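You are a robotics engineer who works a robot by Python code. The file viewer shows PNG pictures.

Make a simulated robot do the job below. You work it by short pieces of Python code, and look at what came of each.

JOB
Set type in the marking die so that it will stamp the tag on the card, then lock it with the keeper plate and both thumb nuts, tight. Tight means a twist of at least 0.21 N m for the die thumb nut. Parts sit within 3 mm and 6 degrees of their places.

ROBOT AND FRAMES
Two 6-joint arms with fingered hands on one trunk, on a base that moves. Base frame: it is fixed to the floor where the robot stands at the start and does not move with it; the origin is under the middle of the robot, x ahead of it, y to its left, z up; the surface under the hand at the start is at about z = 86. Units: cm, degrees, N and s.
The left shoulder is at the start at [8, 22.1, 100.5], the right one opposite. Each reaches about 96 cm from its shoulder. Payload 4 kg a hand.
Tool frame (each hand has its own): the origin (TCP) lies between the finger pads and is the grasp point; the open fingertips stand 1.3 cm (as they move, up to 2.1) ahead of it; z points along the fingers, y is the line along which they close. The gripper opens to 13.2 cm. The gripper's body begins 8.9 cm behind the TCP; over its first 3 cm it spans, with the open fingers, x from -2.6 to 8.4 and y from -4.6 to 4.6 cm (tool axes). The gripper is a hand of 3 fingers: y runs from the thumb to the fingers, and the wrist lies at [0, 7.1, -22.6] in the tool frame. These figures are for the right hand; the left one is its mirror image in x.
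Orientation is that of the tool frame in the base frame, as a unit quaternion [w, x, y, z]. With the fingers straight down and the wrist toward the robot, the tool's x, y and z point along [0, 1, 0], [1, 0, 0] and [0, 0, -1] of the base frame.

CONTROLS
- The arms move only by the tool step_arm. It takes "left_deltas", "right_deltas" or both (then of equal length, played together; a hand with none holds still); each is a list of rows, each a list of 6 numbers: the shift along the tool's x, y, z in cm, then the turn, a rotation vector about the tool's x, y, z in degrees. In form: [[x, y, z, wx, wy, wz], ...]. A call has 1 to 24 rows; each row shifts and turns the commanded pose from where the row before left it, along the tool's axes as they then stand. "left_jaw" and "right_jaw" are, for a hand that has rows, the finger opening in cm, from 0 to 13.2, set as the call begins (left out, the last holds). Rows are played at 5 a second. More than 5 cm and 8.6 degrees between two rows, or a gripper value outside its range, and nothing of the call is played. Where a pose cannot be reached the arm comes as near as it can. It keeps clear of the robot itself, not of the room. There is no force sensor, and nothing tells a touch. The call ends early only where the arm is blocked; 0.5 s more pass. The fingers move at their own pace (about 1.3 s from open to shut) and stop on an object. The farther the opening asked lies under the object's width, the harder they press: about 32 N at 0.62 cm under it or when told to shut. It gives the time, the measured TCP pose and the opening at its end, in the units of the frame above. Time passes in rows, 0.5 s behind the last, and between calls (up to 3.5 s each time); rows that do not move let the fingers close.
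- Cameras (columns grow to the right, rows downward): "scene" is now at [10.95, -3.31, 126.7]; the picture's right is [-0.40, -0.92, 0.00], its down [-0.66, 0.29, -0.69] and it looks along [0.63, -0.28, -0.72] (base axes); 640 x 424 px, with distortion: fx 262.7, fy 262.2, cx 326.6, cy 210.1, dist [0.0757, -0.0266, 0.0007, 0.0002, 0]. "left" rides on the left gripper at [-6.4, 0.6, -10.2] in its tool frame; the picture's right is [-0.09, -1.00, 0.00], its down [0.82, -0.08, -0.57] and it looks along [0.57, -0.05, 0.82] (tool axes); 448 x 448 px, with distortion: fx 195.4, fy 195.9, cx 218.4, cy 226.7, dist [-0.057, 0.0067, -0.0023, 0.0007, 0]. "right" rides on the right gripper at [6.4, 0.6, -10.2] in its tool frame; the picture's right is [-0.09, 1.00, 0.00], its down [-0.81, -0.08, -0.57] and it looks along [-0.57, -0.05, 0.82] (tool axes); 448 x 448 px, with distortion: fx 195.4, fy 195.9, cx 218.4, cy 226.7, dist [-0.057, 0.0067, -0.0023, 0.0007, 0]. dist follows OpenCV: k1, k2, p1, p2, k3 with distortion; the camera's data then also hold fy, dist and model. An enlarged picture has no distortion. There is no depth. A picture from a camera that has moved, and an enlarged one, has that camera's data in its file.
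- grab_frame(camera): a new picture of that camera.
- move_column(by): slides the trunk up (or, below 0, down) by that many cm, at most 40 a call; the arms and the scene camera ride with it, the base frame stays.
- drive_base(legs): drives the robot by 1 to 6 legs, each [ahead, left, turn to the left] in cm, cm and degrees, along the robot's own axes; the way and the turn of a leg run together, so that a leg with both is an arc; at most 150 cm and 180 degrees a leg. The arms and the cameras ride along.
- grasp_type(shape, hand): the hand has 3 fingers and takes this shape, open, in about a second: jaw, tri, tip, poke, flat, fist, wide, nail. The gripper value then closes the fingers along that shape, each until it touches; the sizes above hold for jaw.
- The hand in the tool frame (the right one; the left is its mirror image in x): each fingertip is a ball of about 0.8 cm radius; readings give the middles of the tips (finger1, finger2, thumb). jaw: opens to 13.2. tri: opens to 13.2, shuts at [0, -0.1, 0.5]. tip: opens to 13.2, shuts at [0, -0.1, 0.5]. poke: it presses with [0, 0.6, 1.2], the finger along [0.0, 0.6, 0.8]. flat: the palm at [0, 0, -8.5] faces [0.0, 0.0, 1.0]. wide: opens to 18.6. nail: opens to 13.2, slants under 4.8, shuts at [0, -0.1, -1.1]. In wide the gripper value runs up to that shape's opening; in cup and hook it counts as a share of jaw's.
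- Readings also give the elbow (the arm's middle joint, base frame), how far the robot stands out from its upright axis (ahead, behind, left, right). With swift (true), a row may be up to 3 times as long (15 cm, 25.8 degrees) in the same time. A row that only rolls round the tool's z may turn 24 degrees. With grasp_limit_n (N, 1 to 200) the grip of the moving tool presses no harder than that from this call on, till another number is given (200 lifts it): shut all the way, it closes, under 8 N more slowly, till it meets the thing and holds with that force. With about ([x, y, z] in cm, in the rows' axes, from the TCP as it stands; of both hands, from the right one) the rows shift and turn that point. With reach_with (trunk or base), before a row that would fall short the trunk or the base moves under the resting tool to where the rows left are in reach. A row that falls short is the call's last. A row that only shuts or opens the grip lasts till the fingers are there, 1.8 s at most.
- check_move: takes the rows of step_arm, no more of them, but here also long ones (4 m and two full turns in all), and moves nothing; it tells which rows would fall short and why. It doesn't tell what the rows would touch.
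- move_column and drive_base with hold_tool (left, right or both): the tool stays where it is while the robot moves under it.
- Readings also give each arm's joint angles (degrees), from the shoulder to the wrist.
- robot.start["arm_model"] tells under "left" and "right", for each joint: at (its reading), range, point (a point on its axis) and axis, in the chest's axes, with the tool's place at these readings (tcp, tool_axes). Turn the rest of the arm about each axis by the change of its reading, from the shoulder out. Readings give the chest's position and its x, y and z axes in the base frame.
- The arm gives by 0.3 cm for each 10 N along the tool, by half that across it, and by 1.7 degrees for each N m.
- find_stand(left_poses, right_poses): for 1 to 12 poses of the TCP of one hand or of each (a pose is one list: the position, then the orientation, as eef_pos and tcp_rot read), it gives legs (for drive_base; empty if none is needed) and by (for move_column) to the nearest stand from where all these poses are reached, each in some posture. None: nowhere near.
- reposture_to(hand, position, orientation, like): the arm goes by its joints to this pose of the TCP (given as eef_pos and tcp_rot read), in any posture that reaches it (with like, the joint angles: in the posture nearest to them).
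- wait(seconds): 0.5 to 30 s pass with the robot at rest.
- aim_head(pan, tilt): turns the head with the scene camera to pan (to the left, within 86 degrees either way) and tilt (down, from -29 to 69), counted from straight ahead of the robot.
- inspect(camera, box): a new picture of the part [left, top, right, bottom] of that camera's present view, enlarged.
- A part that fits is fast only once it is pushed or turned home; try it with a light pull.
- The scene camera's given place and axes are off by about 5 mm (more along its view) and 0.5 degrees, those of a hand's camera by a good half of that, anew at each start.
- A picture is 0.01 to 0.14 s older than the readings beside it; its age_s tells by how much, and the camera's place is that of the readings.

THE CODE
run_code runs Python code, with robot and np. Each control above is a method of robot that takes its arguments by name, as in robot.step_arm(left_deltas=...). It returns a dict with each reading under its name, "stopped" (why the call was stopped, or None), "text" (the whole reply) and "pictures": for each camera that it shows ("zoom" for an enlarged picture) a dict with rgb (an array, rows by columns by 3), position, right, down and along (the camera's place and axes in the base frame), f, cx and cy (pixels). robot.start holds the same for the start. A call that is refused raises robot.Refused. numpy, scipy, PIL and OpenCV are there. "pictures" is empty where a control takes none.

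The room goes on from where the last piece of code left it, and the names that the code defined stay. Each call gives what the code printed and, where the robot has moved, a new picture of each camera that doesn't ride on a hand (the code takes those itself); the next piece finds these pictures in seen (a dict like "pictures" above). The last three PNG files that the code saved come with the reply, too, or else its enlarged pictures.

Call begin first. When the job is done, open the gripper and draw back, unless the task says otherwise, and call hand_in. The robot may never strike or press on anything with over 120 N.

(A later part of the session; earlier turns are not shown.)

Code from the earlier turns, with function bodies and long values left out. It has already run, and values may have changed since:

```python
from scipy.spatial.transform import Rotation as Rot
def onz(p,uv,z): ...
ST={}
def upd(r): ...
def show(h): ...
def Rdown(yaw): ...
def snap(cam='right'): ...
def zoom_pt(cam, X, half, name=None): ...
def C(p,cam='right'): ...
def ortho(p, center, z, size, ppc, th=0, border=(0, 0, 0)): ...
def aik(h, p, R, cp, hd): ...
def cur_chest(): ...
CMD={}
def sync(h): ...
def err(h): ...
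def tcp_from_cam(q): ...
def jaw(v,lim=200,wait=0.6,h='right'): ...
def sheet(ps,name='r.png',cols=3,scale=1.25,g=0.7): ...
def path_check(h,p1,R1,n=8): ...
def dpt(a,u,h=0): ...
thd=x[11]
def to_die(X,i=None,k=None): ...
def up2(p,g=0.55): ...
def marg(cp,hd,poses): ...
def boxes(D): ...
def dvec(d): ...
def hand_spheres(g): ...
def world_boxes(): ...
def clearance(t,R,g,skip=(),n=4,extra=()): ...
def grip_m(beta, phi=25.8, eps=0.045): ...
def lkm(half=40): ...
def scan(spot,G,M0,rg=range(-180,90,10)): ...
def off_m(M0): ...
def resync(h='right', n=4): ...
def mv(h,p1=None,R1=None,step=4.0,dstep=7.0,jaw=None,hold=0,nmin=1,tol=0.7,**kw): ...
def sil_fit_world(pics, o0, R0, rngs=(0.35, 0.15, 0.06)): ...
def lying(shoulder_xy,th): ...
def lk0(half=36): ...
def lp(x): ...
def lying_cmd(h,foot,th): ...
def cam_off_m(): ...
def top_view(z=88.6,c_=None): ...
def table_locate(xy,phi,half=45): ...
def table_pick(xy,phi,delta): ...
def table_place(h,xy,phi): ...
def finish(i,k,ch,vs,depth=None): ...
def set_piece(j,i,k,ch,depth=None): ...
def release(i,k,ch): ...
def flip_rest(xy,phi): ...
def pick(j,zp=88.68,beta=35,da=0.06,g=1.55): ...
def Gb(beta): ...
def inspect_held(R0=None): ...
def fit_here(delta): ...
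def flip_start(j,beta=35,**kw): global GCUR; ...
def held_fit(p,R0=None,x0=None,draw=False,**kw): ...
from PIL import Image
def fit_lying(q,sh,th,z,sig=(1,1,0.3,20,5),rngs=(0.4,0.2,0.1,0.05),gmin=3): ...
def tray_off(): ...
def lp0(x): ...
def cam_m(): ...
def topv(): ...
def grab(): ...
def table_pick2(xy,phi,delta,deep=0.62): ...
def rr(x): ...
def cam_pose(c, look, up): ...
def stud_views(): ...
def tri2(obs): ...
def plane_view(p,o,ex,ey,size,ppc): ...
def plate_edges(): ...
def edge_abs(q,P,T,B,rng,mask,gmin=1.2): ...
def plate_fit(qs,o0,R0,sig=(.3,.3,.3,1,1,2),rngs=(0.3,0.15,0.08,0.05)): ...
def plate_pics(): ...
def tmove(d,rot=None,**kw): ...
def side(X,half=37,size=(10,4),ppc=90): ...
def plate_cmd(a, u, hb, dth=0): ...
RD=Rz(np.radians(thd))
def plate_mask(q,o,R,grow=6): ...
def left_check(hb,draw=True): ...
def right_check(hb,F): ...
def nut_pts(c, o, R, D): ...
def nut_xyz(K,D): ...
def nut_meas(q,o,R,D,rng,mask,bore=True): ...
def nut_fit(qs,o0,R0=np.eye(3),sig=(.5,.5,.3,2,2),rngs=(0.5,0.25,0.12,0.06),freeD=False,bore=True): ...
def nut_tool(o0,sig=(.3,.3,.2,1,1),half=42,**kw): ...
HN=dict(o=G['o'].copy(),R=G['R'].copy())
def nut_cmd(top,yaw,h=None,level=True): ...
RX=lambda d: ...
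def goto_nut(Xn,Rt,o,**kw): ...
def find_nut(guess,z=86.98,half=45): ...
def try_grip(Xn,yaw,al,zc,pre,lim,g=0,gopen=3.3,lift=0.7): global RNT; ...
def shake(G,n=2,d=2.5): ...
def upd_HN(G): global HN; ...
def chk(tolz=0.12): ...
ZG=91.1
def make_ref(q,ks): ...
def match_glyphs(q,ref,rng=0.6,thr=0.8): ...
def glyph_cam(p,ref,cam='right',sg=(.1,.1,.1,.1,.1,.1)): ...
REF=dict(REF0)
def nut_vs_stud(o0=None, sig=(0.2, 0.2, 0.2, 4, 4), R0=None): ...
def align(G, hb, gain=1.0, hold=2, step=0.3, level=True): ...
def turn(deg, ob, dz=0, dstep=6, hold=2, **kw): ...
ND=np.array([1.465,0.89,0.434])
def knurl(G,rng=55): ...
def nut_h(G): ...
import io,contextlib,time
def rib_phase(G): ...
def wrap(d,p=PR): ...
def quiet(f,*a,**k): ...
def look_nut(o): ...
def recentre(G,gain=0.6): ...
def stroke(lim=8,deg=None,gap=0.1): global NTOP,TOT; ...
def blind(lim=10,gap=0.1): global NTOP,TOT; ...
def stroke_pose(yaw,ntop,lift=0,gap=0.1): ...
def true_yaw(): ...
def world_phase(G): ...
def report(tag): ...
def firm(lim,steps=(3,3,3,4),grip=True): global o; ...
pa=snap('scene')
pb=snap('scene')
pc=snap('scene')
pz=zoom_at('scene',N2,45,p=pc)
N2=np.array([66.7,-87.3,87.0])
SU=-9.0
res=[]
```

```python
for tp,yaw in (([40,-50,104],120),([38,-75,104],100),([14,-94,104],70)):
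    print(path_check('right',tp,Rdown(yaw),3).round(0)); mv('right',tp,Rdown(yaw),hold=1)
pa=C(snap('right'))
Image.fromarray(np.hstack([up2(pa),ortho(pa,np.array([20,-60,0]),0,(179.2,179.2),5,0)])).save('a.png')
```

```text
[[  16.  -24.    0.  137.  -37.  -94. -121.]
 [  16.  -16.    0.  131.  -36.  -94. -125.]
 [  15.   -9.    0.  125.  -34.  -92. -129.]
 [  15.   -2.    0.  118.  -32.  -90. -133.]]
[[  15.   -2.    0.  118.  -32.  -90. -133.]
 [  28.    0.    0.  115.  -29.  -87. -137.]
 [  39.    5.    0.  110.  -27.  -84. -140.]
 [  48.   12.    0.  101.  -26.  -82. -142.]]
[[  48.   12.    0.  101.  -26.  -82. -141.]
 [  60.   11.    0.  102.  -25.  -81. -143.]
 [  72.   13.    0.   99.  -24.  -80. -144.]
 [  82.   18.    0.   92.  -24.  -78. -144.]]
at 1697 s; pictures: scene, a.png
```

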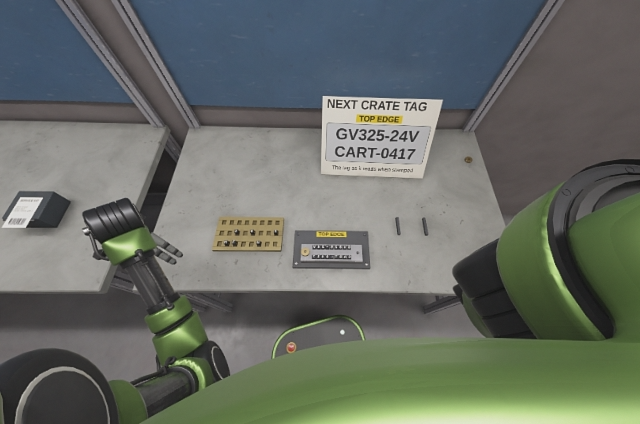

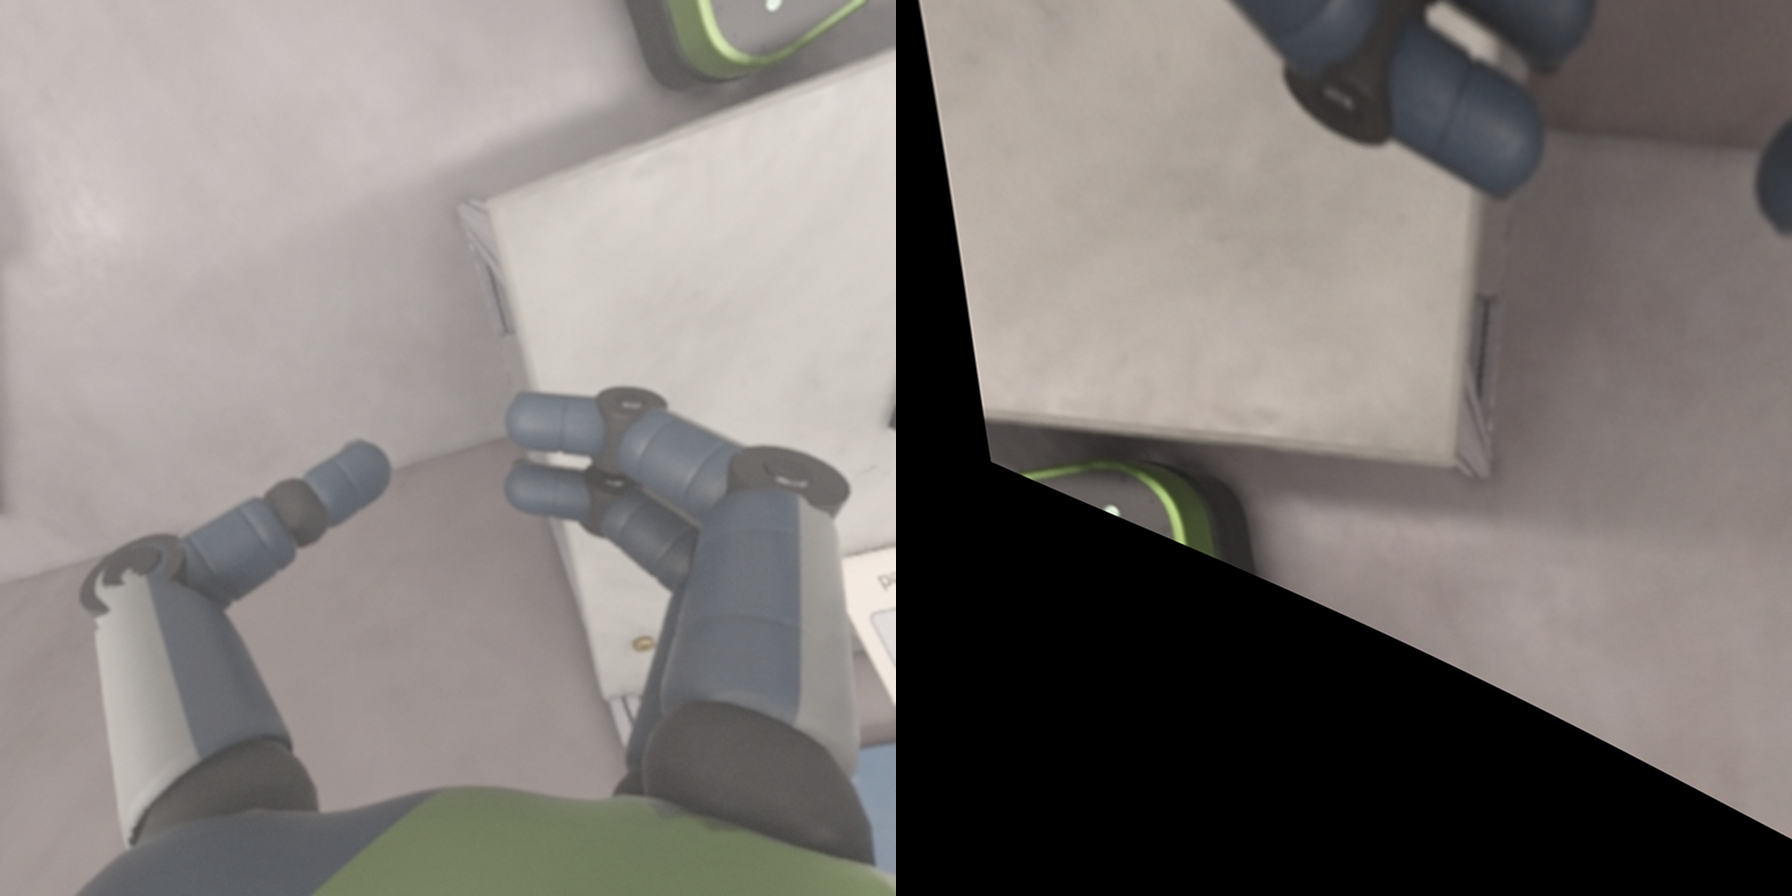

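```python
mv('right',[38,-75,104],Rdown(100)); mv('right',[45,-52,108],Rdown(130))
r=upd(robot.drive_base(legs=[[-0.85,-27.25,0]])); print(r['stopped'],ST['robot x, y, heading'])
r=upd(robot.move_column(by=-6)); print(r['stopped'],ST['chest position'])
sync('right'); sync('left'); show('right'); show('left')
for y_ in (110,130,150): print(y_,aik('right',N2+[0,0,-1],Rdown(y_),*cur_chest())[0].round(0))
for y_ in (168,187,206): print(y_,aik('right',dpt(0,SU,0.5),Rdown(y_),*cur_chest())[0].round(0))
```

```text
None [-6.05, -46.71, 9.9]
None [-5.83, -46.95, 146.56]
right [ 48.86 -79.08 101.86] q [  18.8    6.8    0.   115.2  -24.9  -90.  -146.1] gap 3.15 elbow [13.73, -68.84, 109.74]
left [33.89 -2.96 99.94] q [  15.9   -0.7    0.   120.2  -18.5  -83.5 -154.6] gap 13.19 elbow [1.15, -22.72, 109.27]
110 [  23.   43.    0.   30.  -41.  -56. -105.]
130 [  24.   37.    0.   42.  -30.  -48. -130.]
150 [  26.   34.    0.   47.  -13.  -42. -160.]
168 [ -56.   -1.    0.  103.  -39.  -92. -107.]
187 [ -55.   -4.    0.  107.  -34.  -80. -123.]
206 [ -52.   -7.    0.  109.  -24.  -70. -142.]
at 1705 s; pictures: scene
```

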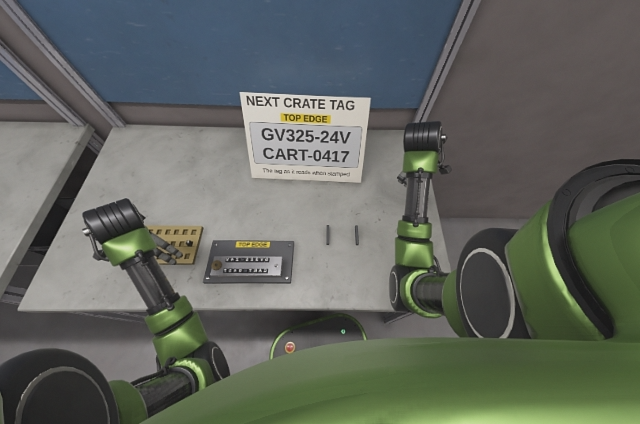

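```python
mv('right',[40,-45,101],Rdown(170)); print(path_check('right',dpt(0,-4,7),Rdown(190),3).round(0))
mv('right',dpt(0,-4,7),Rdown(185),jaw=6,grasp_limit_n=200,hold=3)
p=zoom_pt('right',dpt(0,-5.5,1.5),95); q=C(p)
M=match_glyphs(q,REF,1.0); print([(m[3],round(m[2],2),(onz(q,m[1],ZG)[0]-m[0]).round(2)[:2].tolist()) for m in M])
Image.fromarray(ortho(q,dpt(0,-5),91.0,(13,8),100,thd)).save('a.png')
```

```text
[[ -31.    2.    0.  119.  -30.  -92. -138.]
 [ -40.    1.    0.  117.  -31.  -91. -135.]
 [ -49.    2.    0.  113.  -32.  -90. -132.]
 [ -57.    4.    0.  108.  -33.  -88. -129.]]
[((0, 2), 0.98, [0.04, -0.04]), ((0, 3), 0.99, [0.04, -0.04]), ((0, 4), 0.99, [-0.01, -0.04]), ((0, 5), 0.98, [0.05, -0.05]), ((0, 6), 0.95, [0.06, -0.04]), ((1, 2), 0.98, [0.06, -0.04]), ((1, 3), 0.97, [0.06, -0.04]), ((1, 4), 0.98, [0.07, -0.06]), ((1, 5), 0.98, [0.06, -0.04]), ((1, 6), 0.94, [0.07, -0.04])]
at 1709 s; pictures: scene, a.png
```

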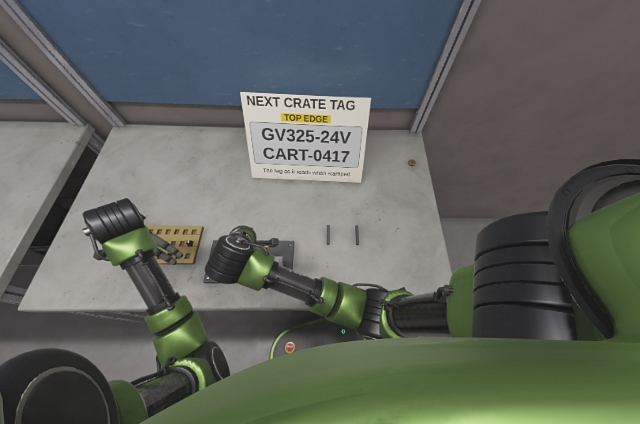

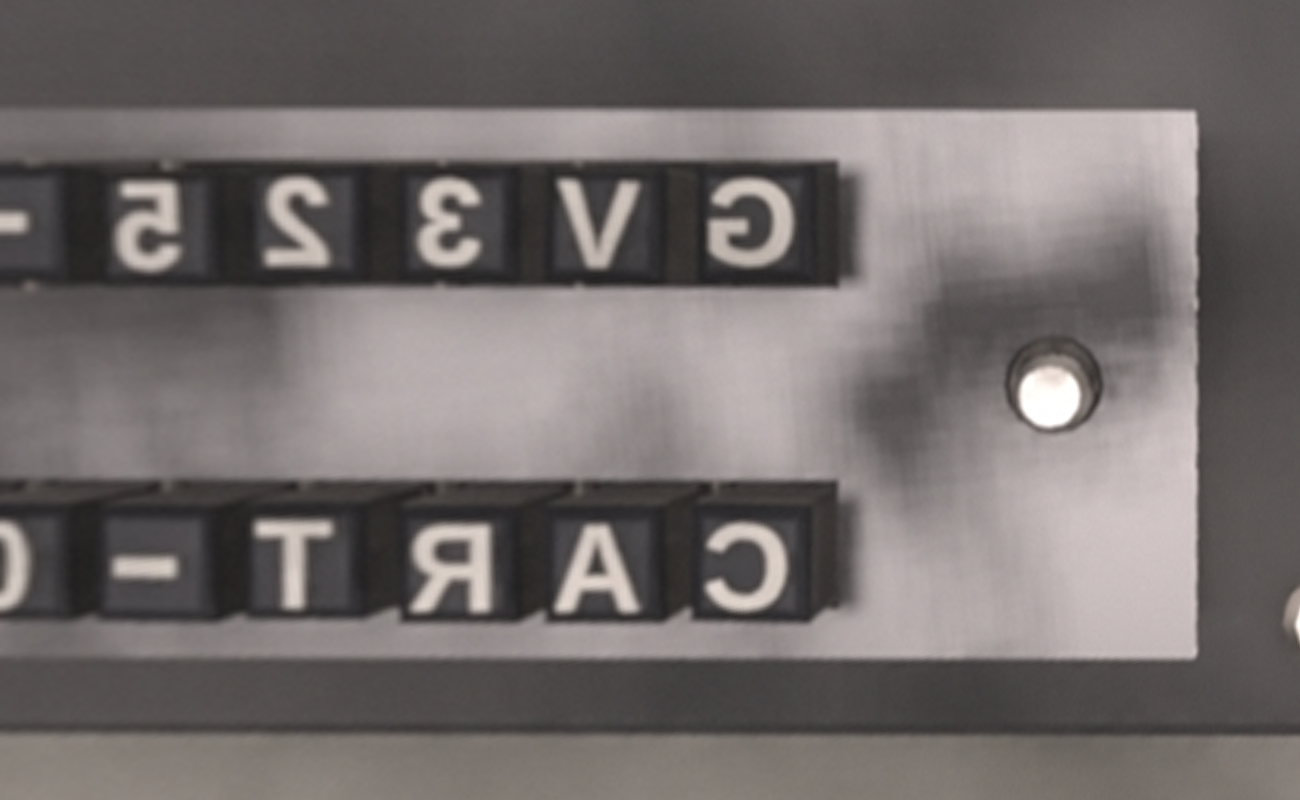

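```python
REFL=dict(REF)
q1=dict(q); q1['position']=q['position']-dvec(np.array([0.035,-0.005,0])); REF=make_ref(q1,range(0,5))
def nut_vs_stud(o0=None,sig=(.2,.2,.2,4,4),R0=None):
    p=zoom_pt('right',dpt(0,SU*0.55,1.5),95 if SU>0 else 70); q=glyph_cam(p,REF); t,R=tcp_from_cam(q)
    G=nut_tool(HN['o'] if o0 is None else o0,sig=sig)
    top=t+R@G['o']; ax=R@G['R'][:,2]; G['top']=to_die(top); G['bot']=to_die(top-ax*ND[1]); G['ax']=np.degrees((RD.T@ax)[:2]); G['q']=q; G['t'],G['Rt']=t,R
    print('   top',G['top'],'bottom',G['bot'],'lean',G['ax'],q['n'],'hand off',t-CMD['right'][0]); return G
vz=[]
for yaw in (204,170):
    mv('right',dpt(0,SU,1.8),Rdown(yaw)@RX(-2),jaw=2.2,step=1.5,hold=2)
    p=zoom_pt('right',dpt(0,SU*0.55,1.5),70); q=glyph_cam(p,REF); print(q['n'],q['x']); vz.append(up2(p))
mv('right',CMD['right'][0]+[0,0,8],jaw=3.5); mv('right',[45,-60,99],Rdown(150))
print(path_check('right',N2+[0,0,5],Rdown(130),3).round(0))
mv('right',[55,-84,97],Rdown(130)); mv('right',N2+[0,0,5],Rdown(130),step=2.5,hold=2)
Xn=find_nut(N2,z=86.99); print(Xn)
sheet(vz,'a.png',cols=2,scale=0.8,g=0.9)
```

```text
(8, 0.002) [-0.028 -0.025 -0.041 -0.023  0.026 -0.014]
(9, 0.002) [ 0.018 -0.014 -0.058 -0.018  0.008 -0.052]
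[[  -8.   -1.    0.  119.  -29.  -88. -139.]
 [   6.    6.    0.  106.  -25.  -80. -143.]
 [  17.   18.    0.   87.  -24.  -72. -143.]
 [  24.   34.    0.   57.  -26.  -59. -137.]]
found [ 66.384 -87.931  86.963] (69, 69)
[ 66.245 -88.188  86.833]
at 1722 s; pictures: scene, a.png
```

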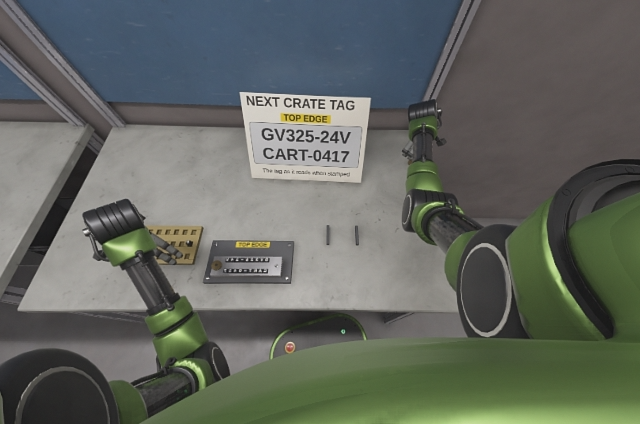

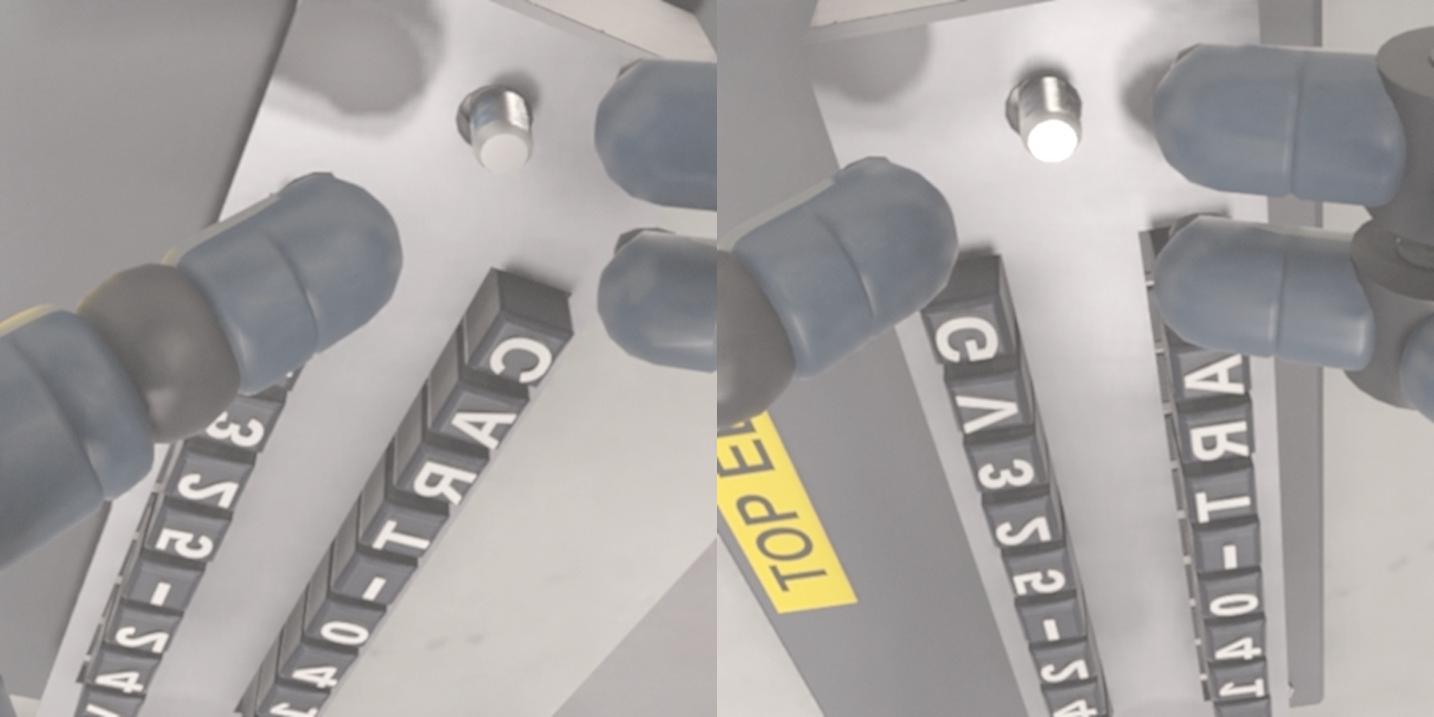

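```python
G,vz=try_grip(Xn,130,2.0,-0.88,0.25,4); upd_HN(G)
assert G['n'][0]>40 and abs(G['x'][3:]).max()<4
zc_=(CMD['right'][0]+CMD['right'][1]@G['o'])[2]; print(zc_)
for top,yaw in (([58,-79,zc_],130),([49,-68,zc_],140),([46,-55,zc_],165),([44,-40,zc_],195)):
    mv('right',*nut_cmd(top,yaw,level=False),step=1.5,dstep=4,hold=1); G=chk(0.15); print(err('right'))
vz+=G['viz']; sheet(vz,'a.png',cols=3,scale=0.65,g=0.9)
```

```text
nut [-0.264  0.129  0.59 ] tilt [-0.008 -0.263] (72, 73)
nut [ 0.093  0.042 -0.606] tilt [-0.073 -0.262] (71, 72)
nut [ 0.058  0.126 -1.04 ] tilt [-0.133 -0.237] (72, 73)
[[1.15, 2.34, -0.98], [-1.16, 2.41, -0.94], [0.03, -2.51, -1.12]]
(2.25, [[1.11, 1.91, -1.09], [-1.21, 1.9, -1.07], [0.06, -2.0, -1.2]])
nut [ 0.071  0.097 -1.075] tilt [-0.261 -0.614] (63, 66)
nut [ 0.095  0.106 -1.066] tilt [-0.39  -0.349] (61, 65)
[[1.11, 1.91, -1.09], [-1.21, 1.9, -1.07], [0.06, -2.0, -1.2]] 2.21
87.72416197193009
nut [ 0.085  0.101 -1.045] tilt [-0.407 -0.065] (52, 57)
    [[1.11, 1.91, -1.09], [-1.21, 1.9, -1.07], [0.06, -2.0, -1.2]] 2.21
[ 0.039  0.08  -0.029 -0.039  0.108 -0.122]
nut [ 0.084  0.101 -1.039] tilt [-0.513 -0.113] (64, 66)
    [[1.11, 1.91, -1.09], [-1.21, 1.9, -1.07], [0.06, -2.0, -1.2]] 2.21
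[ 0.068  0.079  0.181 -0.048  0.104 -0.049]
nut [ 0.088  0.101 -1.05 ] tilt [-0.929  0.251] (66, 66)
    [[1.11, 1.91, -1.09], [-1.21, 1.9, -1.07], [0.06, -2.0, -1.2]] 2.2
[ 0.101  0.195  0.184  0.182  0.139 -0.275]
nut [ 0.098  0.101 -1.059] tilt [-0.084  0.286] (66, 67)
    [[1.11, 1.91, -1.09], [-1.21, 1.9, -1.07], [0.06, -2.0, -1.2]] 2.2
[-0.174  0.169  0.116  0.161  0.021 -0.046]
at 1739 s; pictures: scene, a.png
```

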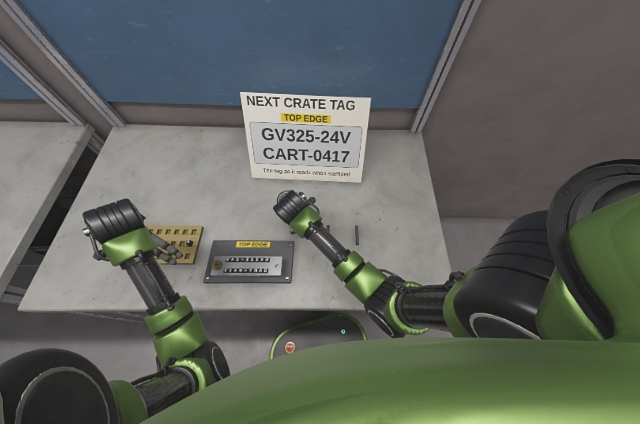

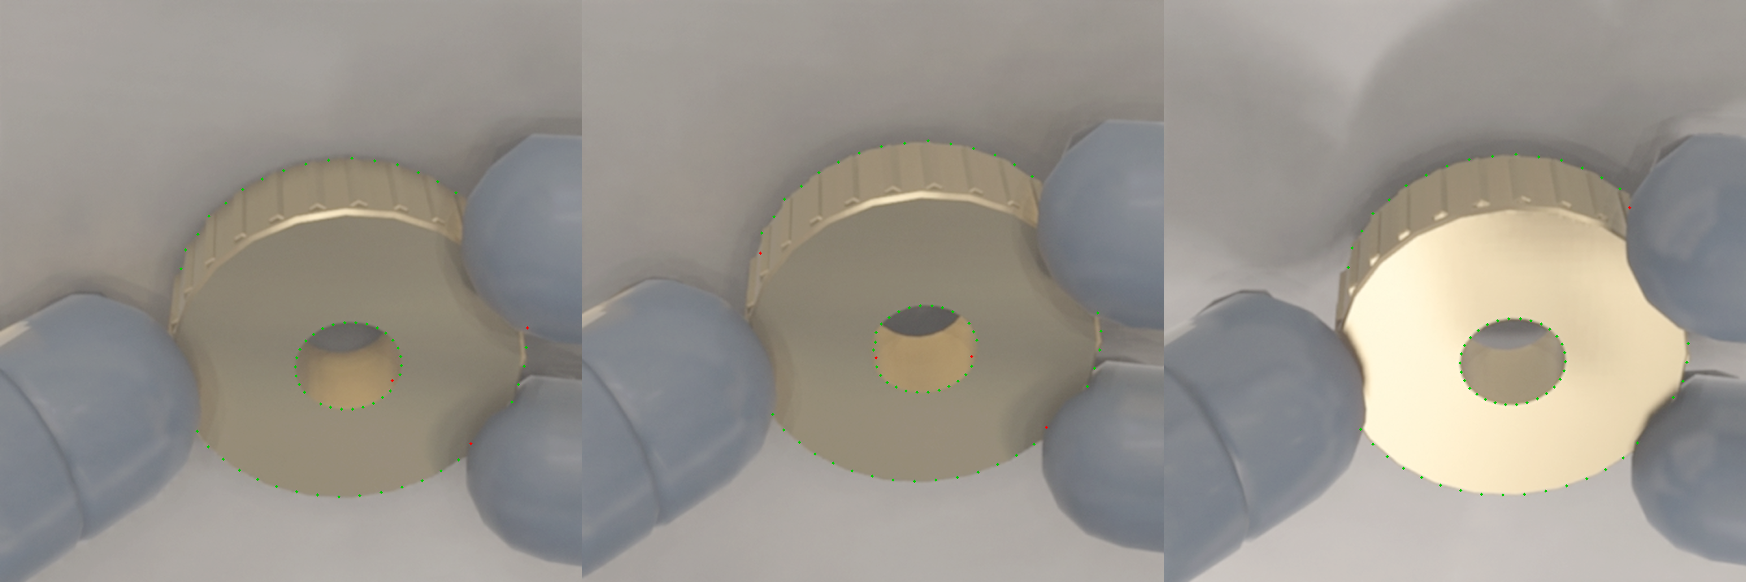

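```python
G=chk(0.12)
mv('right',*nut_cmd([40,-37,92.6],204),step=1.5); G=chk(0.12); assert abs(G['x'][3:]).max()<5
mv('right',*nut_cmd(dpt(2,SU,1.4+0.89+0.9),204),step=1.5); mv('right',*nut_cmd(dpt(0,SU,1.4+0.89+0.55),204),step=0.7,hold=2)
G=nut_vs_stud(); upd_HN(G); assert G['n'][0]>35
align(G,1.6); G=nut_vs_stud(); upd_HN(G); vz=G['viz']
for it in range(3):
    if np.abs(G['bot'][:2]-[0,SU]).max()<0.07 and it>0: break
    align(G,1.48,hold=2); G=nut_vs_stud(); upd_HN(G)
align(G,1.15,step=0.15); G=nut_vs_stud(); upd_HN(G); vz+=G['viz']; print(ST['right_fingertips'])
if G['bot'][2]<1.25:
    align(G,0.88,gain=0.5,step=0.1,level=False); G=nut_vs_stud(); upd_HN(G); vz+=G['viz']
sheet(vz,'a.png',cols=3,scale=0.65,g=0.9)
```

```text
nut [ 0.104  0.101 -1.067] tilt [-0.116  0.192] (65, 66)
    [[1.11, 1.91, -1.09], [-1.21, 1.9, -1.07], [0.06, -2.0, -1.2]] 2.2
nut [ 0.055  0.1   -0.999] tilt [-0.288  1.072] (63, 64)
    [[1.11, 1.91, -1.09], [-1.21, 1.9, -1.07], [0.06, -2.0, -1.2]] 2.2
nut [ 0.089  0.098 -1.04 ] tilt [-0.61   0.767] (65, 67)
   top [ 0.038 -8.913  2.737] bottom [ 0.033 -8.917  1.847] lean [0.312 0.275] (8, 0.002) hand off [ 0.027  0.115 -0.145]
nut [ 0.09   0.099 -1.044] tilt [-0.582  0.524] (65, 66)
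   top [-0.071 -8.932  2.599] bottom [-0.065 -8.941  1.709] lean [-0.413  0.595] (8, 0.003) hand off [-0.033  0.183 -0.04 ]
nut [ 0.088  0.086 -1.033] tilt [-0.691 -1.814] (64, 66)
   top [ 0.017 -9.049  2.309] bottom [ 0.03  -9.084  1.42 ] lean [-0.82   2.286] (8, 0.001) hand off [-0.036  0.124 -0.09 ]
nut [ 0.081  0.084 -1.018] tilt [-0.765 -1.41 ] (65, 66)
   top [-0.027 -9.025  2.336] bottom [-0.027 -9.016  1.446] lean [-0.019 -0.559] (8, 0.002) hand off [-0.059  0.097 -0.109]
nut [ 0.029  0.107 -0.998] tilt [-1.177 -1.956] (64, 67)
   top [ 0.049 -9.015  2.019] bottom [ 0.046 -9.026  1.129] lean [0.194 0.697] (9, 0.002) hand off [ 0.029  0.039 -0.112]
[[1.15, 1.72, -1.07], [-1.24, 1.83, -1.04], [0.02, -1.94, -1.26]]
nut [ 0.017  0.098 -0.995] tilt [-0.817 -1.771] (64, 66)
   top [ 0.013 -9.031  1.948] bottom [ 0.015 -9.037  1.058] lean [-0.135  0.379] (9, 0.002) hand off [ 0.012 -0.003  0.068]
at 1748 s; pictures: scene, a.png
```

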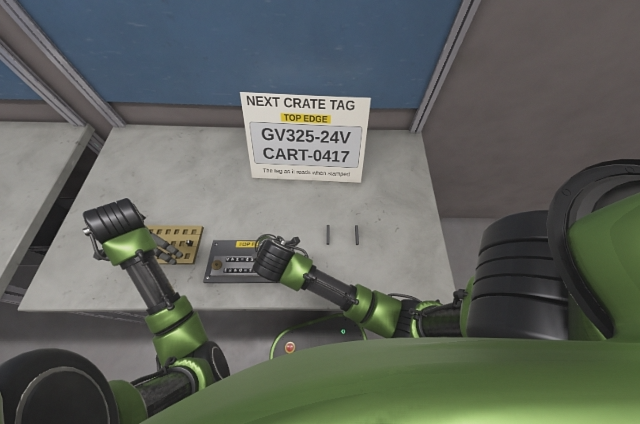

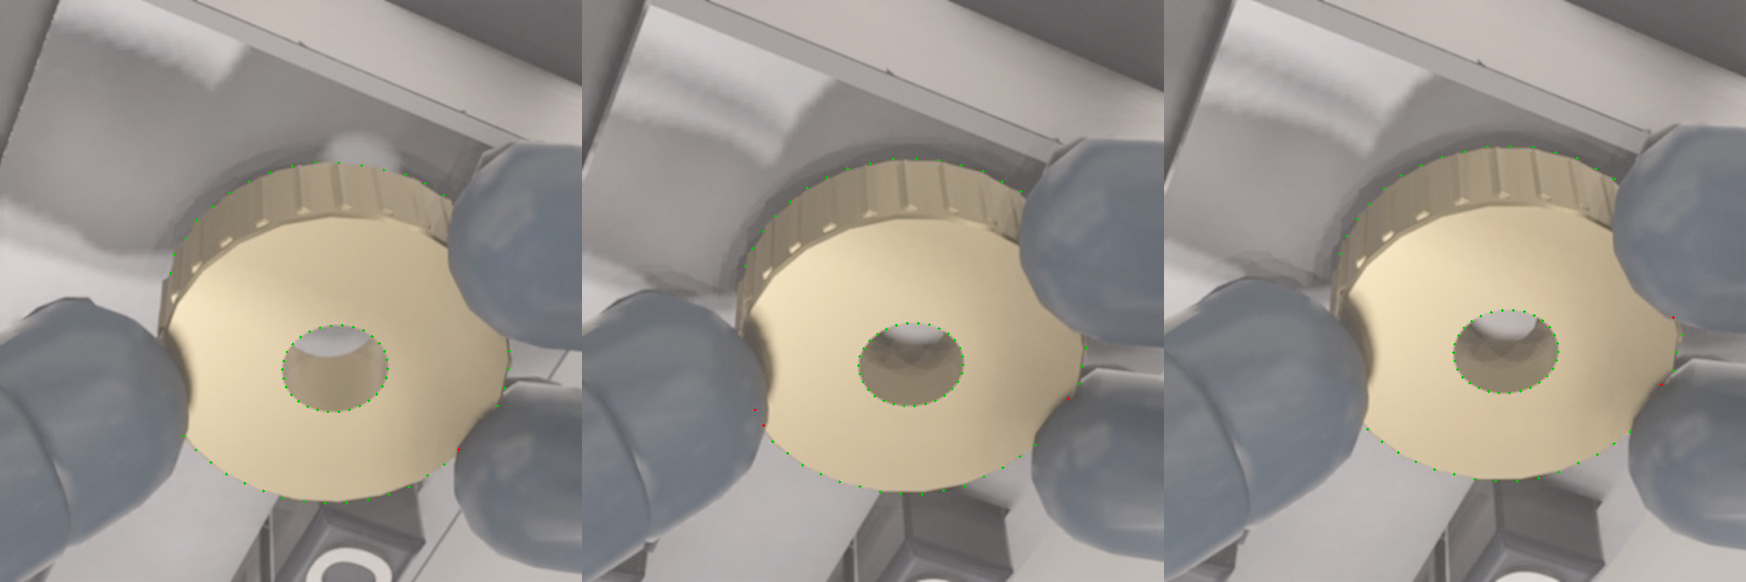

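```python
print(nut_h(G),rib_phase(G))
turn(-36,G['o'],dz=-0.03); G=nut_vs_stud(); upd_HN(G); print(nut_h(G),rib_phase(G))
print(jaw(3.1,lim=7))
AL=2.0; RNT=RX(AL)@np.diag([1.,-1,-1]); YA,YB=205,169; NTOP=nut_h(G); TOT=36; LOG=[]
t,R=CMD['right']; CMD['right']=(G['t'],R)
t,R,o=stroke_pose(YB,NTOP); mv('right',t,R,step=0.3,dstep=3,hold=1); G=look_nut(o); print(G['o'],o,G['h']); recentre(G,0.8)
t_=time.time()
for n in range(3): G0,G1,slip=stroke(10)
print(time.time()-t_)
sheet([G0['viz'][0],G1['viz'][0],up2(G0['q']),up2(G1['q'])],'a.png',cols=2,scale=0.7,g=0.9)
```

```text
1.904698479452886 (-3.0217686830631063, 0.6719454224559567)
nut [ 0.047  0.129 -0.981] tilt [-0.206 -1.903] (64, 65)
   top [ 0.014 -9.021  1.924] bottom [ 0.02  -9.029  1.034] lean [-0.435  0.475] (9, 0.003) hand off [0.047 0.031 0.089]
1.897895157249648 (-1.5509850512293413, 0.5596115135198712)
(3.03, [[1.26, 2.31, -1.14], [-1.16, 2.29, -0.92], [-0.02, -2.5, -1.22]])
[ 0.097  0.143 -1.375] [ 0.    0.1  -1.31] 1.892244855140035
total   72  top 1.893 1.868  slip   2.4 (0.38 0.63)  in hand [ 0.06  0.1  -1.44] [ 0.09  0.11 -1.47] (10, 0.003)
total  108  top 1.883 1.863  slip   2.6 (0.60 0.24)  in hand [-0.01  0.12 -1.41] [-0.    0.11 -1.39] (10, 0.002)
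total  144  top 1.873 1.855  slip   0.3 (0.55 0.63)  in hand [-0.02  0.09 -1.39] [-0.02  0.09 -1.38] (10, 0.001)
49.86805438995361
at 1768 s; pictures: scene, a.png
```

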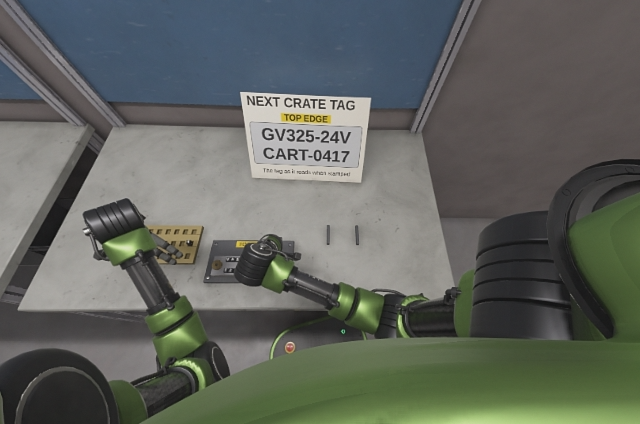

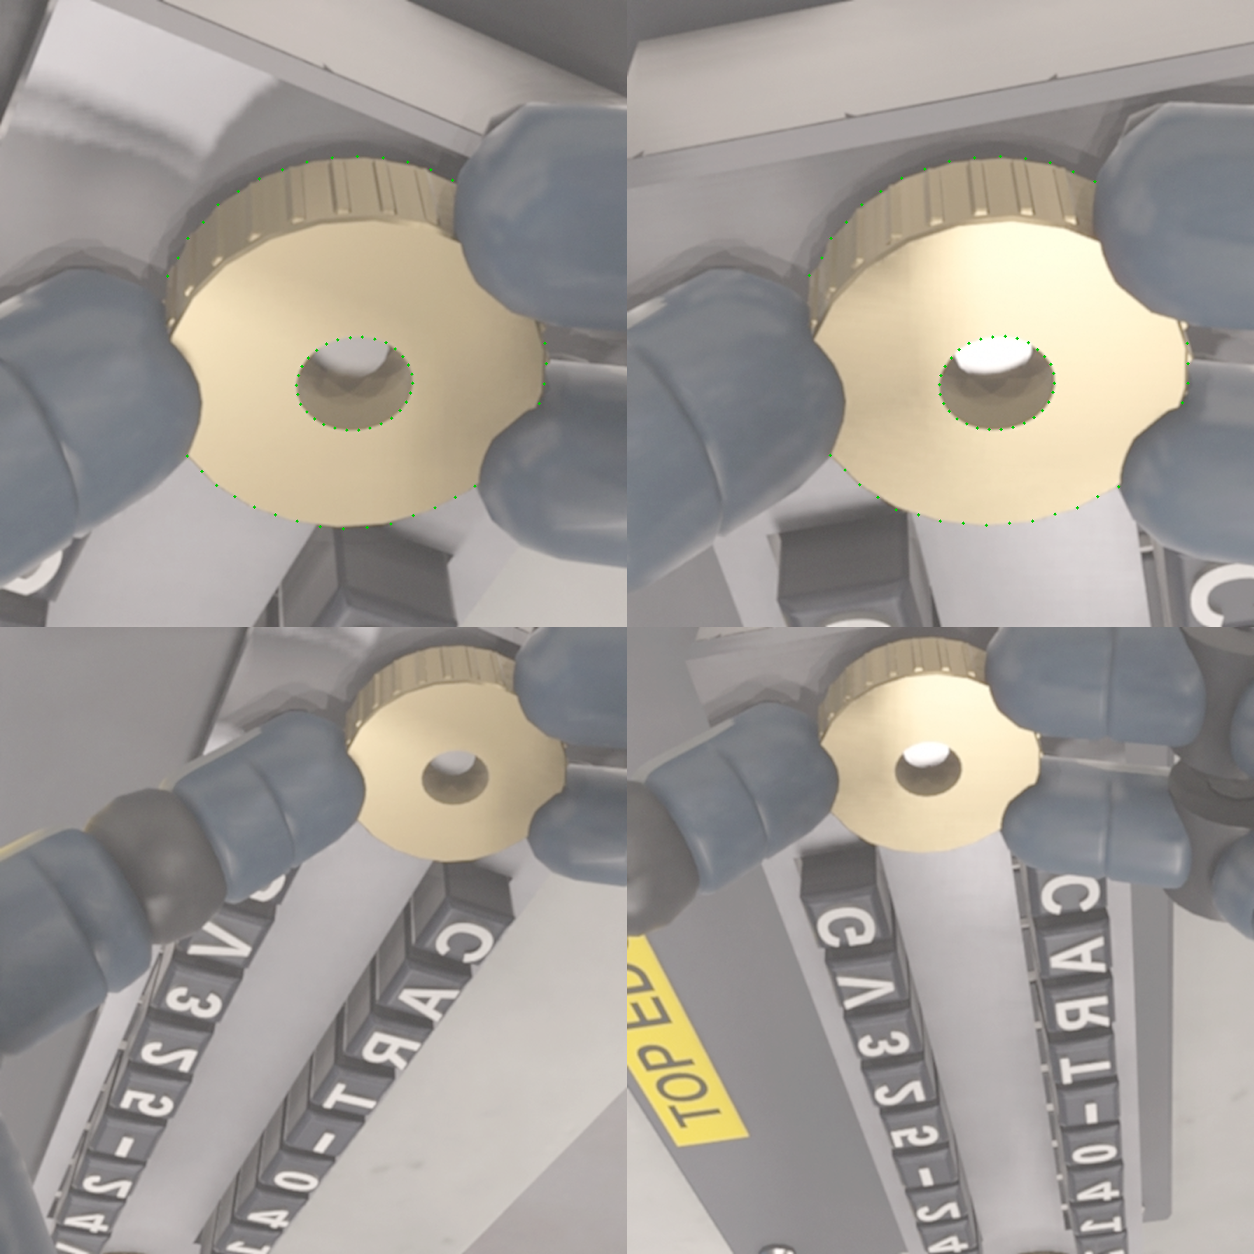

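```python
def blind(lim=10,gap=0.1):
    global NTOP,TOT
    t,R,o=stroke_pose(YA,NTOP,gap=gap); mv('right',t,R,dstep=8,hold=1)
    jaw(0,lim=lim,wait=0); turn(YB-YA,o,dz=-0.012,dstep=8,hold=1); jaw(3.1,lim=lim,wait=0); NTOP-=0.0115; TOT+=YA-YB
t_=time.time()
for n in range(6):
    blind(gap=0.18); blind(gap=0.18); G0,G1,slip=stroke(10,gap=0.18)
print(time.time()-t_)
sheet([G0['viz'][0],G1['viz'][0]],'a.png',cols=2,scale=0.7,g=0.9)
```

```text
total  252  top 1.831 1.813  slip   1.5 (0.15 0.63)  in hand [-0.12  0.08 -1.13] [-0.1   0.05 -1.1 ] (10, 0.003)
total  360  top 1.796 1.777  slip   0.3 (0.52 0.47)  in hand [-0.06  0.09 -1.13] [-0.04  0.11 -1.15] (10, 0.002)
total  468  top 1.756 1.735  slip  -0.0 (0.67 0.39)  in hand [-0.05  0.13 -1.07] [-0.03  0.13 -1.09] (10, 0.002)
total  576  top 1.722 1.703  slip  -1.4 (0.52 0.61)  in hand [-0.01  0.17 -1.15] [ 0.01  0.17 -1.16] (10, 0.003)
total  684  top 1.693 1.668  slip  -0.5 (0.35 0.64)  in hand [ 0.09  0.12 -0.96] [ 0.08  0.1  -0.95] (9, 0.002)
total  792  top 1.642 1.628  slip   0.8 (0.28 0.63)  in hand [ 0.06  0.15 -0.97] [ 0.05  0.11 -0.93] (9, 0.002)
241.45375418663025
at 1866 s; pictures: scene, a.png
```

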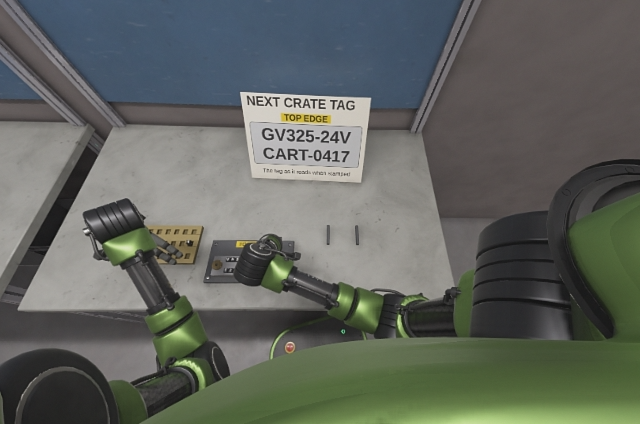

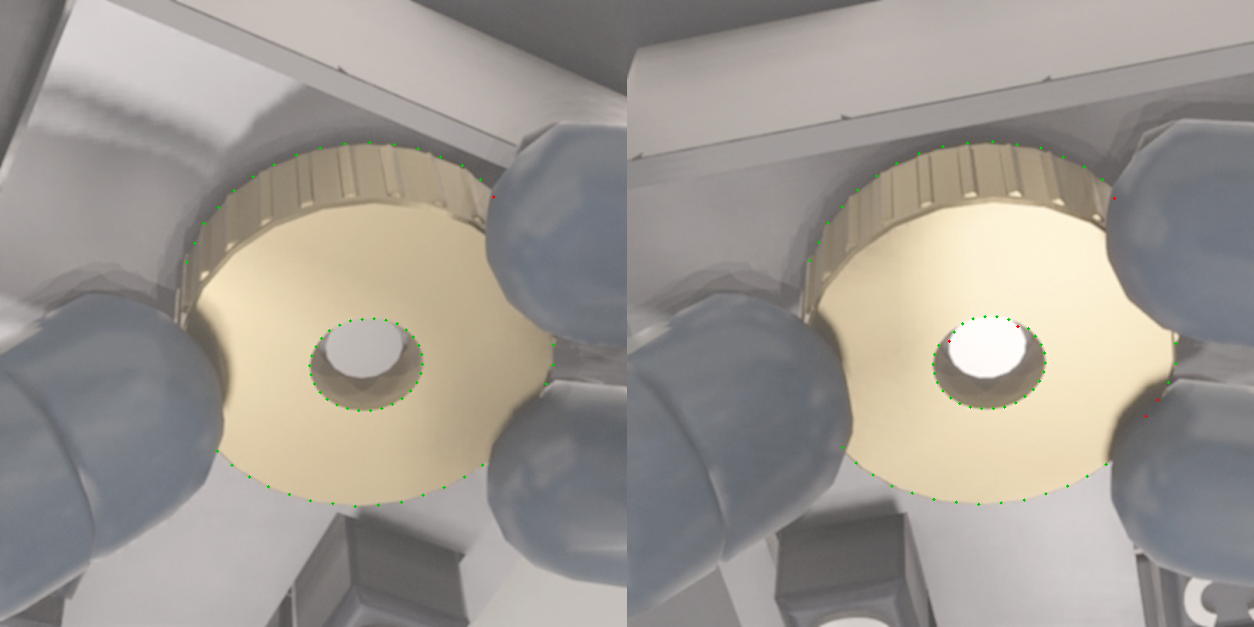

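```python
t_=time.time()
for n in range(5):
    blind(gap=0.06); blind(gap=0.06); G0,G1,slip=stroke(10,gap=0.06)
    if NTOP<1.455: break
print(time.time()-t_)
sheet([G0['viz'][0],G1['viz'][0]],'a.png',cols=2,scale=0.7,g=0.9)
```

```text
total  900  top 1.616 1.591  slip  -0.6 (0.52 0.50)  in hand [ 0.    0.17 -1.07] [ 0.02  0.14 -1.08] (10, 0.004)
total 1008  top 1.573 1.565  slip   0.7 (0.70 0.44)  in hand [ 0.    0.16 -1.08] [-0.    0.14 -1.08] (10, 0.002)
total 1116  top 1.538 1.519  slip  -1.4 (0.38 0.62)  in hand [ 0.02  0.11 -1.11] [ 0.02  0.13 -1.08] (10, 0.001)
total 1224  top 1.501 1.483  slip  -0.1 (0.34 0.65)  in hand [-0.01  0.1  -0.89] [-0.01  0.1  -0.91] (10, 0.003)
total 1332  top 1.467 1.455  slip   0.7 (0.41 0.63)  in hand [-0.06  0.1  -0.91] [-0.06  0.11 -0.92] (10, 0.002)
221.80574536323547
at 1948 s; pictures: scene, a.png
```

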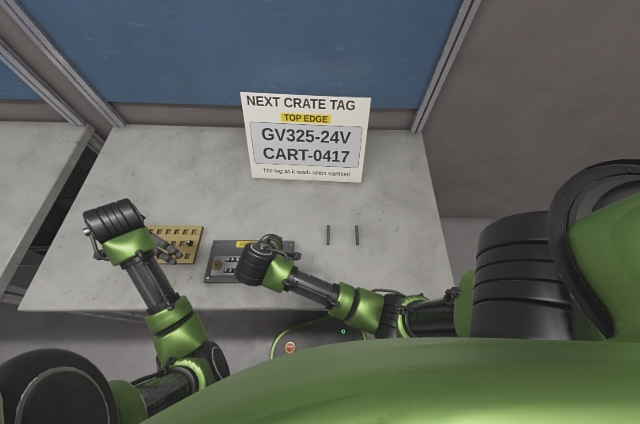

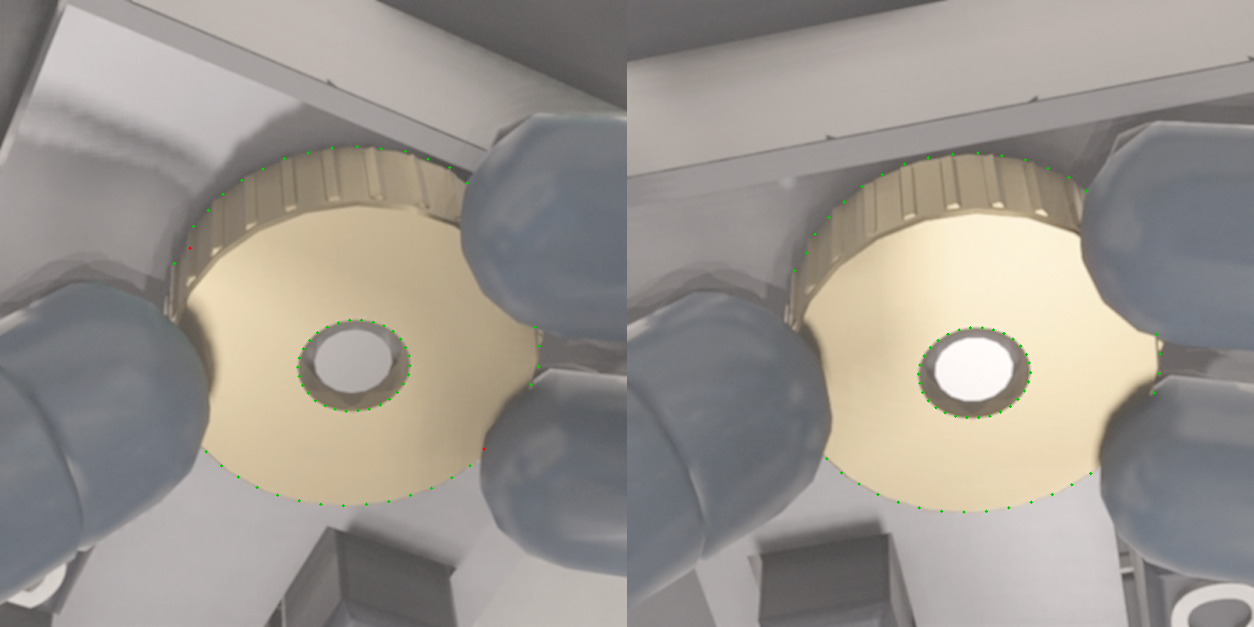

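```python
for n in range(9):
    G0,G1,slip=stroke(10,deg=30,gap=0.03)
    if abs(slip)>2.5 and NTOP<1.44: break
sheet([G0['viz'][0],G1['viz'][0]],'a.png',cols=2,scale=0.7,g=0.9)
```

```text
total 1362  top 1.445 1.443  slip   0.9 (0.68 0.38)  in hand [-0.09  0.1  -0.91] [-0.09  0.12 -0.89] (10, 0.002)
total 1392  top 1.442 1.426  slip   0.9 (0.36 0.33)  in hand [ 0.07  0.13 -0.94] [ 0.07  0.11 -0.95] (10, 0.001)
total 1422  top 1.430 1.421  slip   2.2 (0.68 0.59)  in hand [-0.05  0.14 -0.94] [-0.07  0.12 -0.91] (10, 0.001)
total 1452  top 1.417 1.404  slip   1.6 (0.41 0.31)  in hand [ 0.02  0.11 -0.89] [ 0.01  0.09 -0.89] (10, 0.002)
total 1482  top 1.411 1.397  slip   0.4 (0.62 0.57)  in hand [ 0.06  0.12 -0.89] [ 0.03  0.11 -0.9 ] (10, 0.001)
total 1512  top 1.402 1.400  slip   2.9 (0.51 0.51)  in hand [-0.1   0.14 -0.88] [-0.13  0.17 -0.93] (10, 0.002)
at 1979 s; pictures: scene, a.png
```

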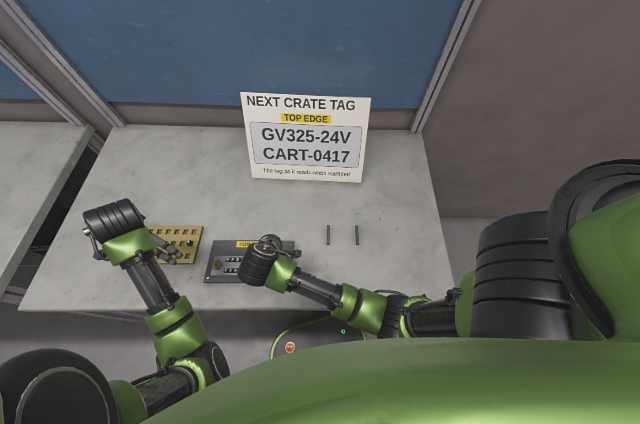

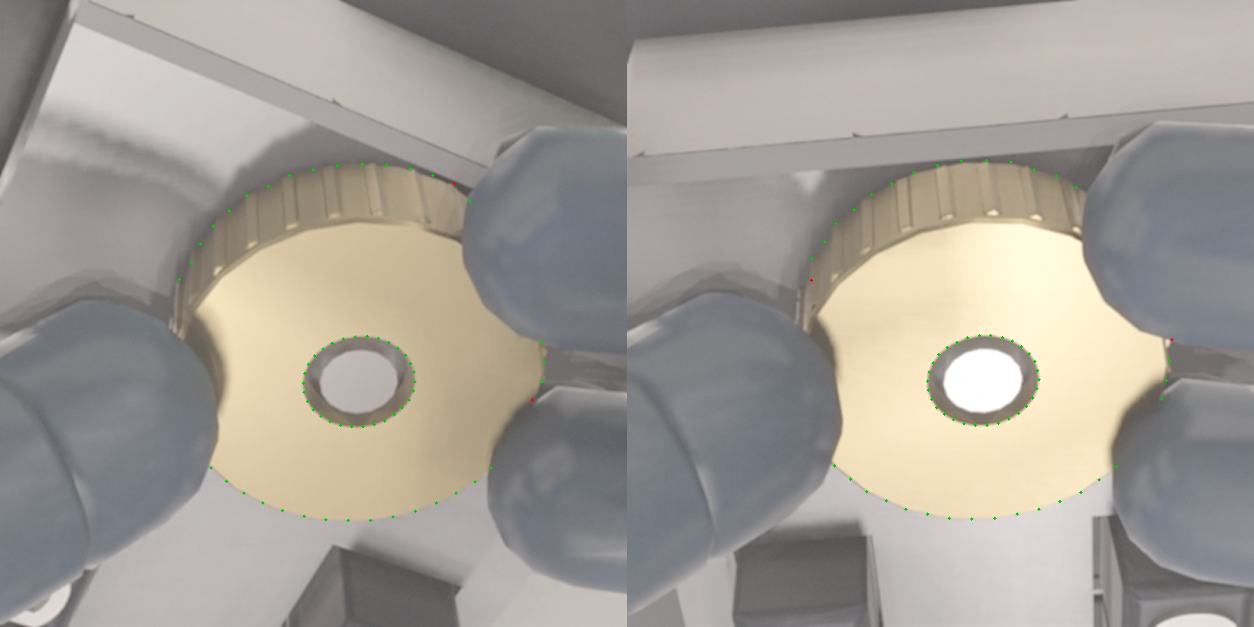

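```python
def true_yaw():
    p=zoom_pt('right',dpt(0,SU*0.5,1.5),95 if SU>0 else 70); q=glyph_cam(p,REF,sg=(.15,.15,.15,.1,.1,3)); t,R=tcp_from_cam(q)
    return np.degrees(Rot.from_matrix(R@CMD['right'][1].T).as_rotvec())[2]
YA=190; NTOP=1.40
print('baseline, fingers open'); v0=firm(22,steps=(4,4,4,4),grip=False)
print('gripping'); v1=firm(23,steps=(4,4,4,4))
sheet([v0,v1],'a.png',cols=2,scale=0.7,g=0.9)
```

```text
baseline, fingers open
start    yaw 189.84  twist -0.19 (reading -0.02)  nut angle -3.84  top 1.411 [ 0.06  0.11 -0.92] [[2.34, -0.93], [2.29, -1.02], [-2.5, -1.23]]
turn     yaw 185.96  twist -0.05 (reading -0.00)  nut angle 1.07  top 1.404 [ 0.01  0.15 -0.84] [[2.34, -0.93], [2.29, -1.02], [-2.5, -1.23]]
turn     yaw 181.92  twist -0.09 (reading 0.10)  nut angle 1.87  top 1.409 [ 0.02  0.1  -0.79] [[2.34, -0.93], [2.29, -1.02], [-2.5, -1.23]]
turn     yaw 177.89  twist -0.16 (reading -0.11)  nut angle 1.95  top 1.404 [ 0.11  0.11 -0.85] [[2.34, -0.93], [2.29, -1.02], [-2.5, -1.23]]
turn     yaw 173.73  twist -0.26 (reading -0.16)  nut angle 5.63  top 1.404 [ 0.12  0.15 -0.86] [[2.34, -0.93], [2.29, -1.02], [-2.5, -1.23]]
gripping
start    yaw 190.03  twist -0.03 (reading -0.02)  nut angle -3.01  top 1.411 [ 0.05  0.21 -0.82] [[2.34, -0.93], [2.29, -1.02], [-2.5, -1.23]]
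shut     yaw 189.88  twist -0.14 (reading -0.18)  nut angle -2.98  top 1.405 [ 0.05  0.08 -0.83] [[1.87, -0.92], [1.82, -0.99], [-1.49, -1.51]]
turn     yaw 186.19  twist 0.22 (reading 0.33)  nut angle 6.18  top 1.394 [ 0.05  0.08 -0.83] [[1.87, -0.92], [1.82, -0.99], [-1.49, -1.51]]
turn     yaw 182.29  twist 0.30 (reading 0.27)  nut angle 2.11  top 1.388 [ 0.05  0.08 -0.83] [[1.87, -0.92], [1.82, -0.99], [-1.49, -1.51]]
turn     yaw 178.39  twist 0.39 (reading 0.54)  nut angle 2.02  top 1.393 [ 0.05  0.08 -0.83] [[1.87, -0.92], [1.82, -0.99], [-1.49, -1.51]]
turn     yaw 174.45  twist 0.45 (reading 0.49)  nut angle -5.89  top 1.392 [ 0.03  0.08 -0.82] [[1.87, -0.92], [1.82, -0.99], [-1.49, -1.51]]
open     yaw 173.88  twist -0.09 (reading -0.00)  nut angle -5.79  top 1.403 [ 0.01  0.1  -0.87] [[2.39, -1.1], [2.24, -1.1], [-2.38, -1.23]]
at 1990 s; pictures: scene, a.png
```

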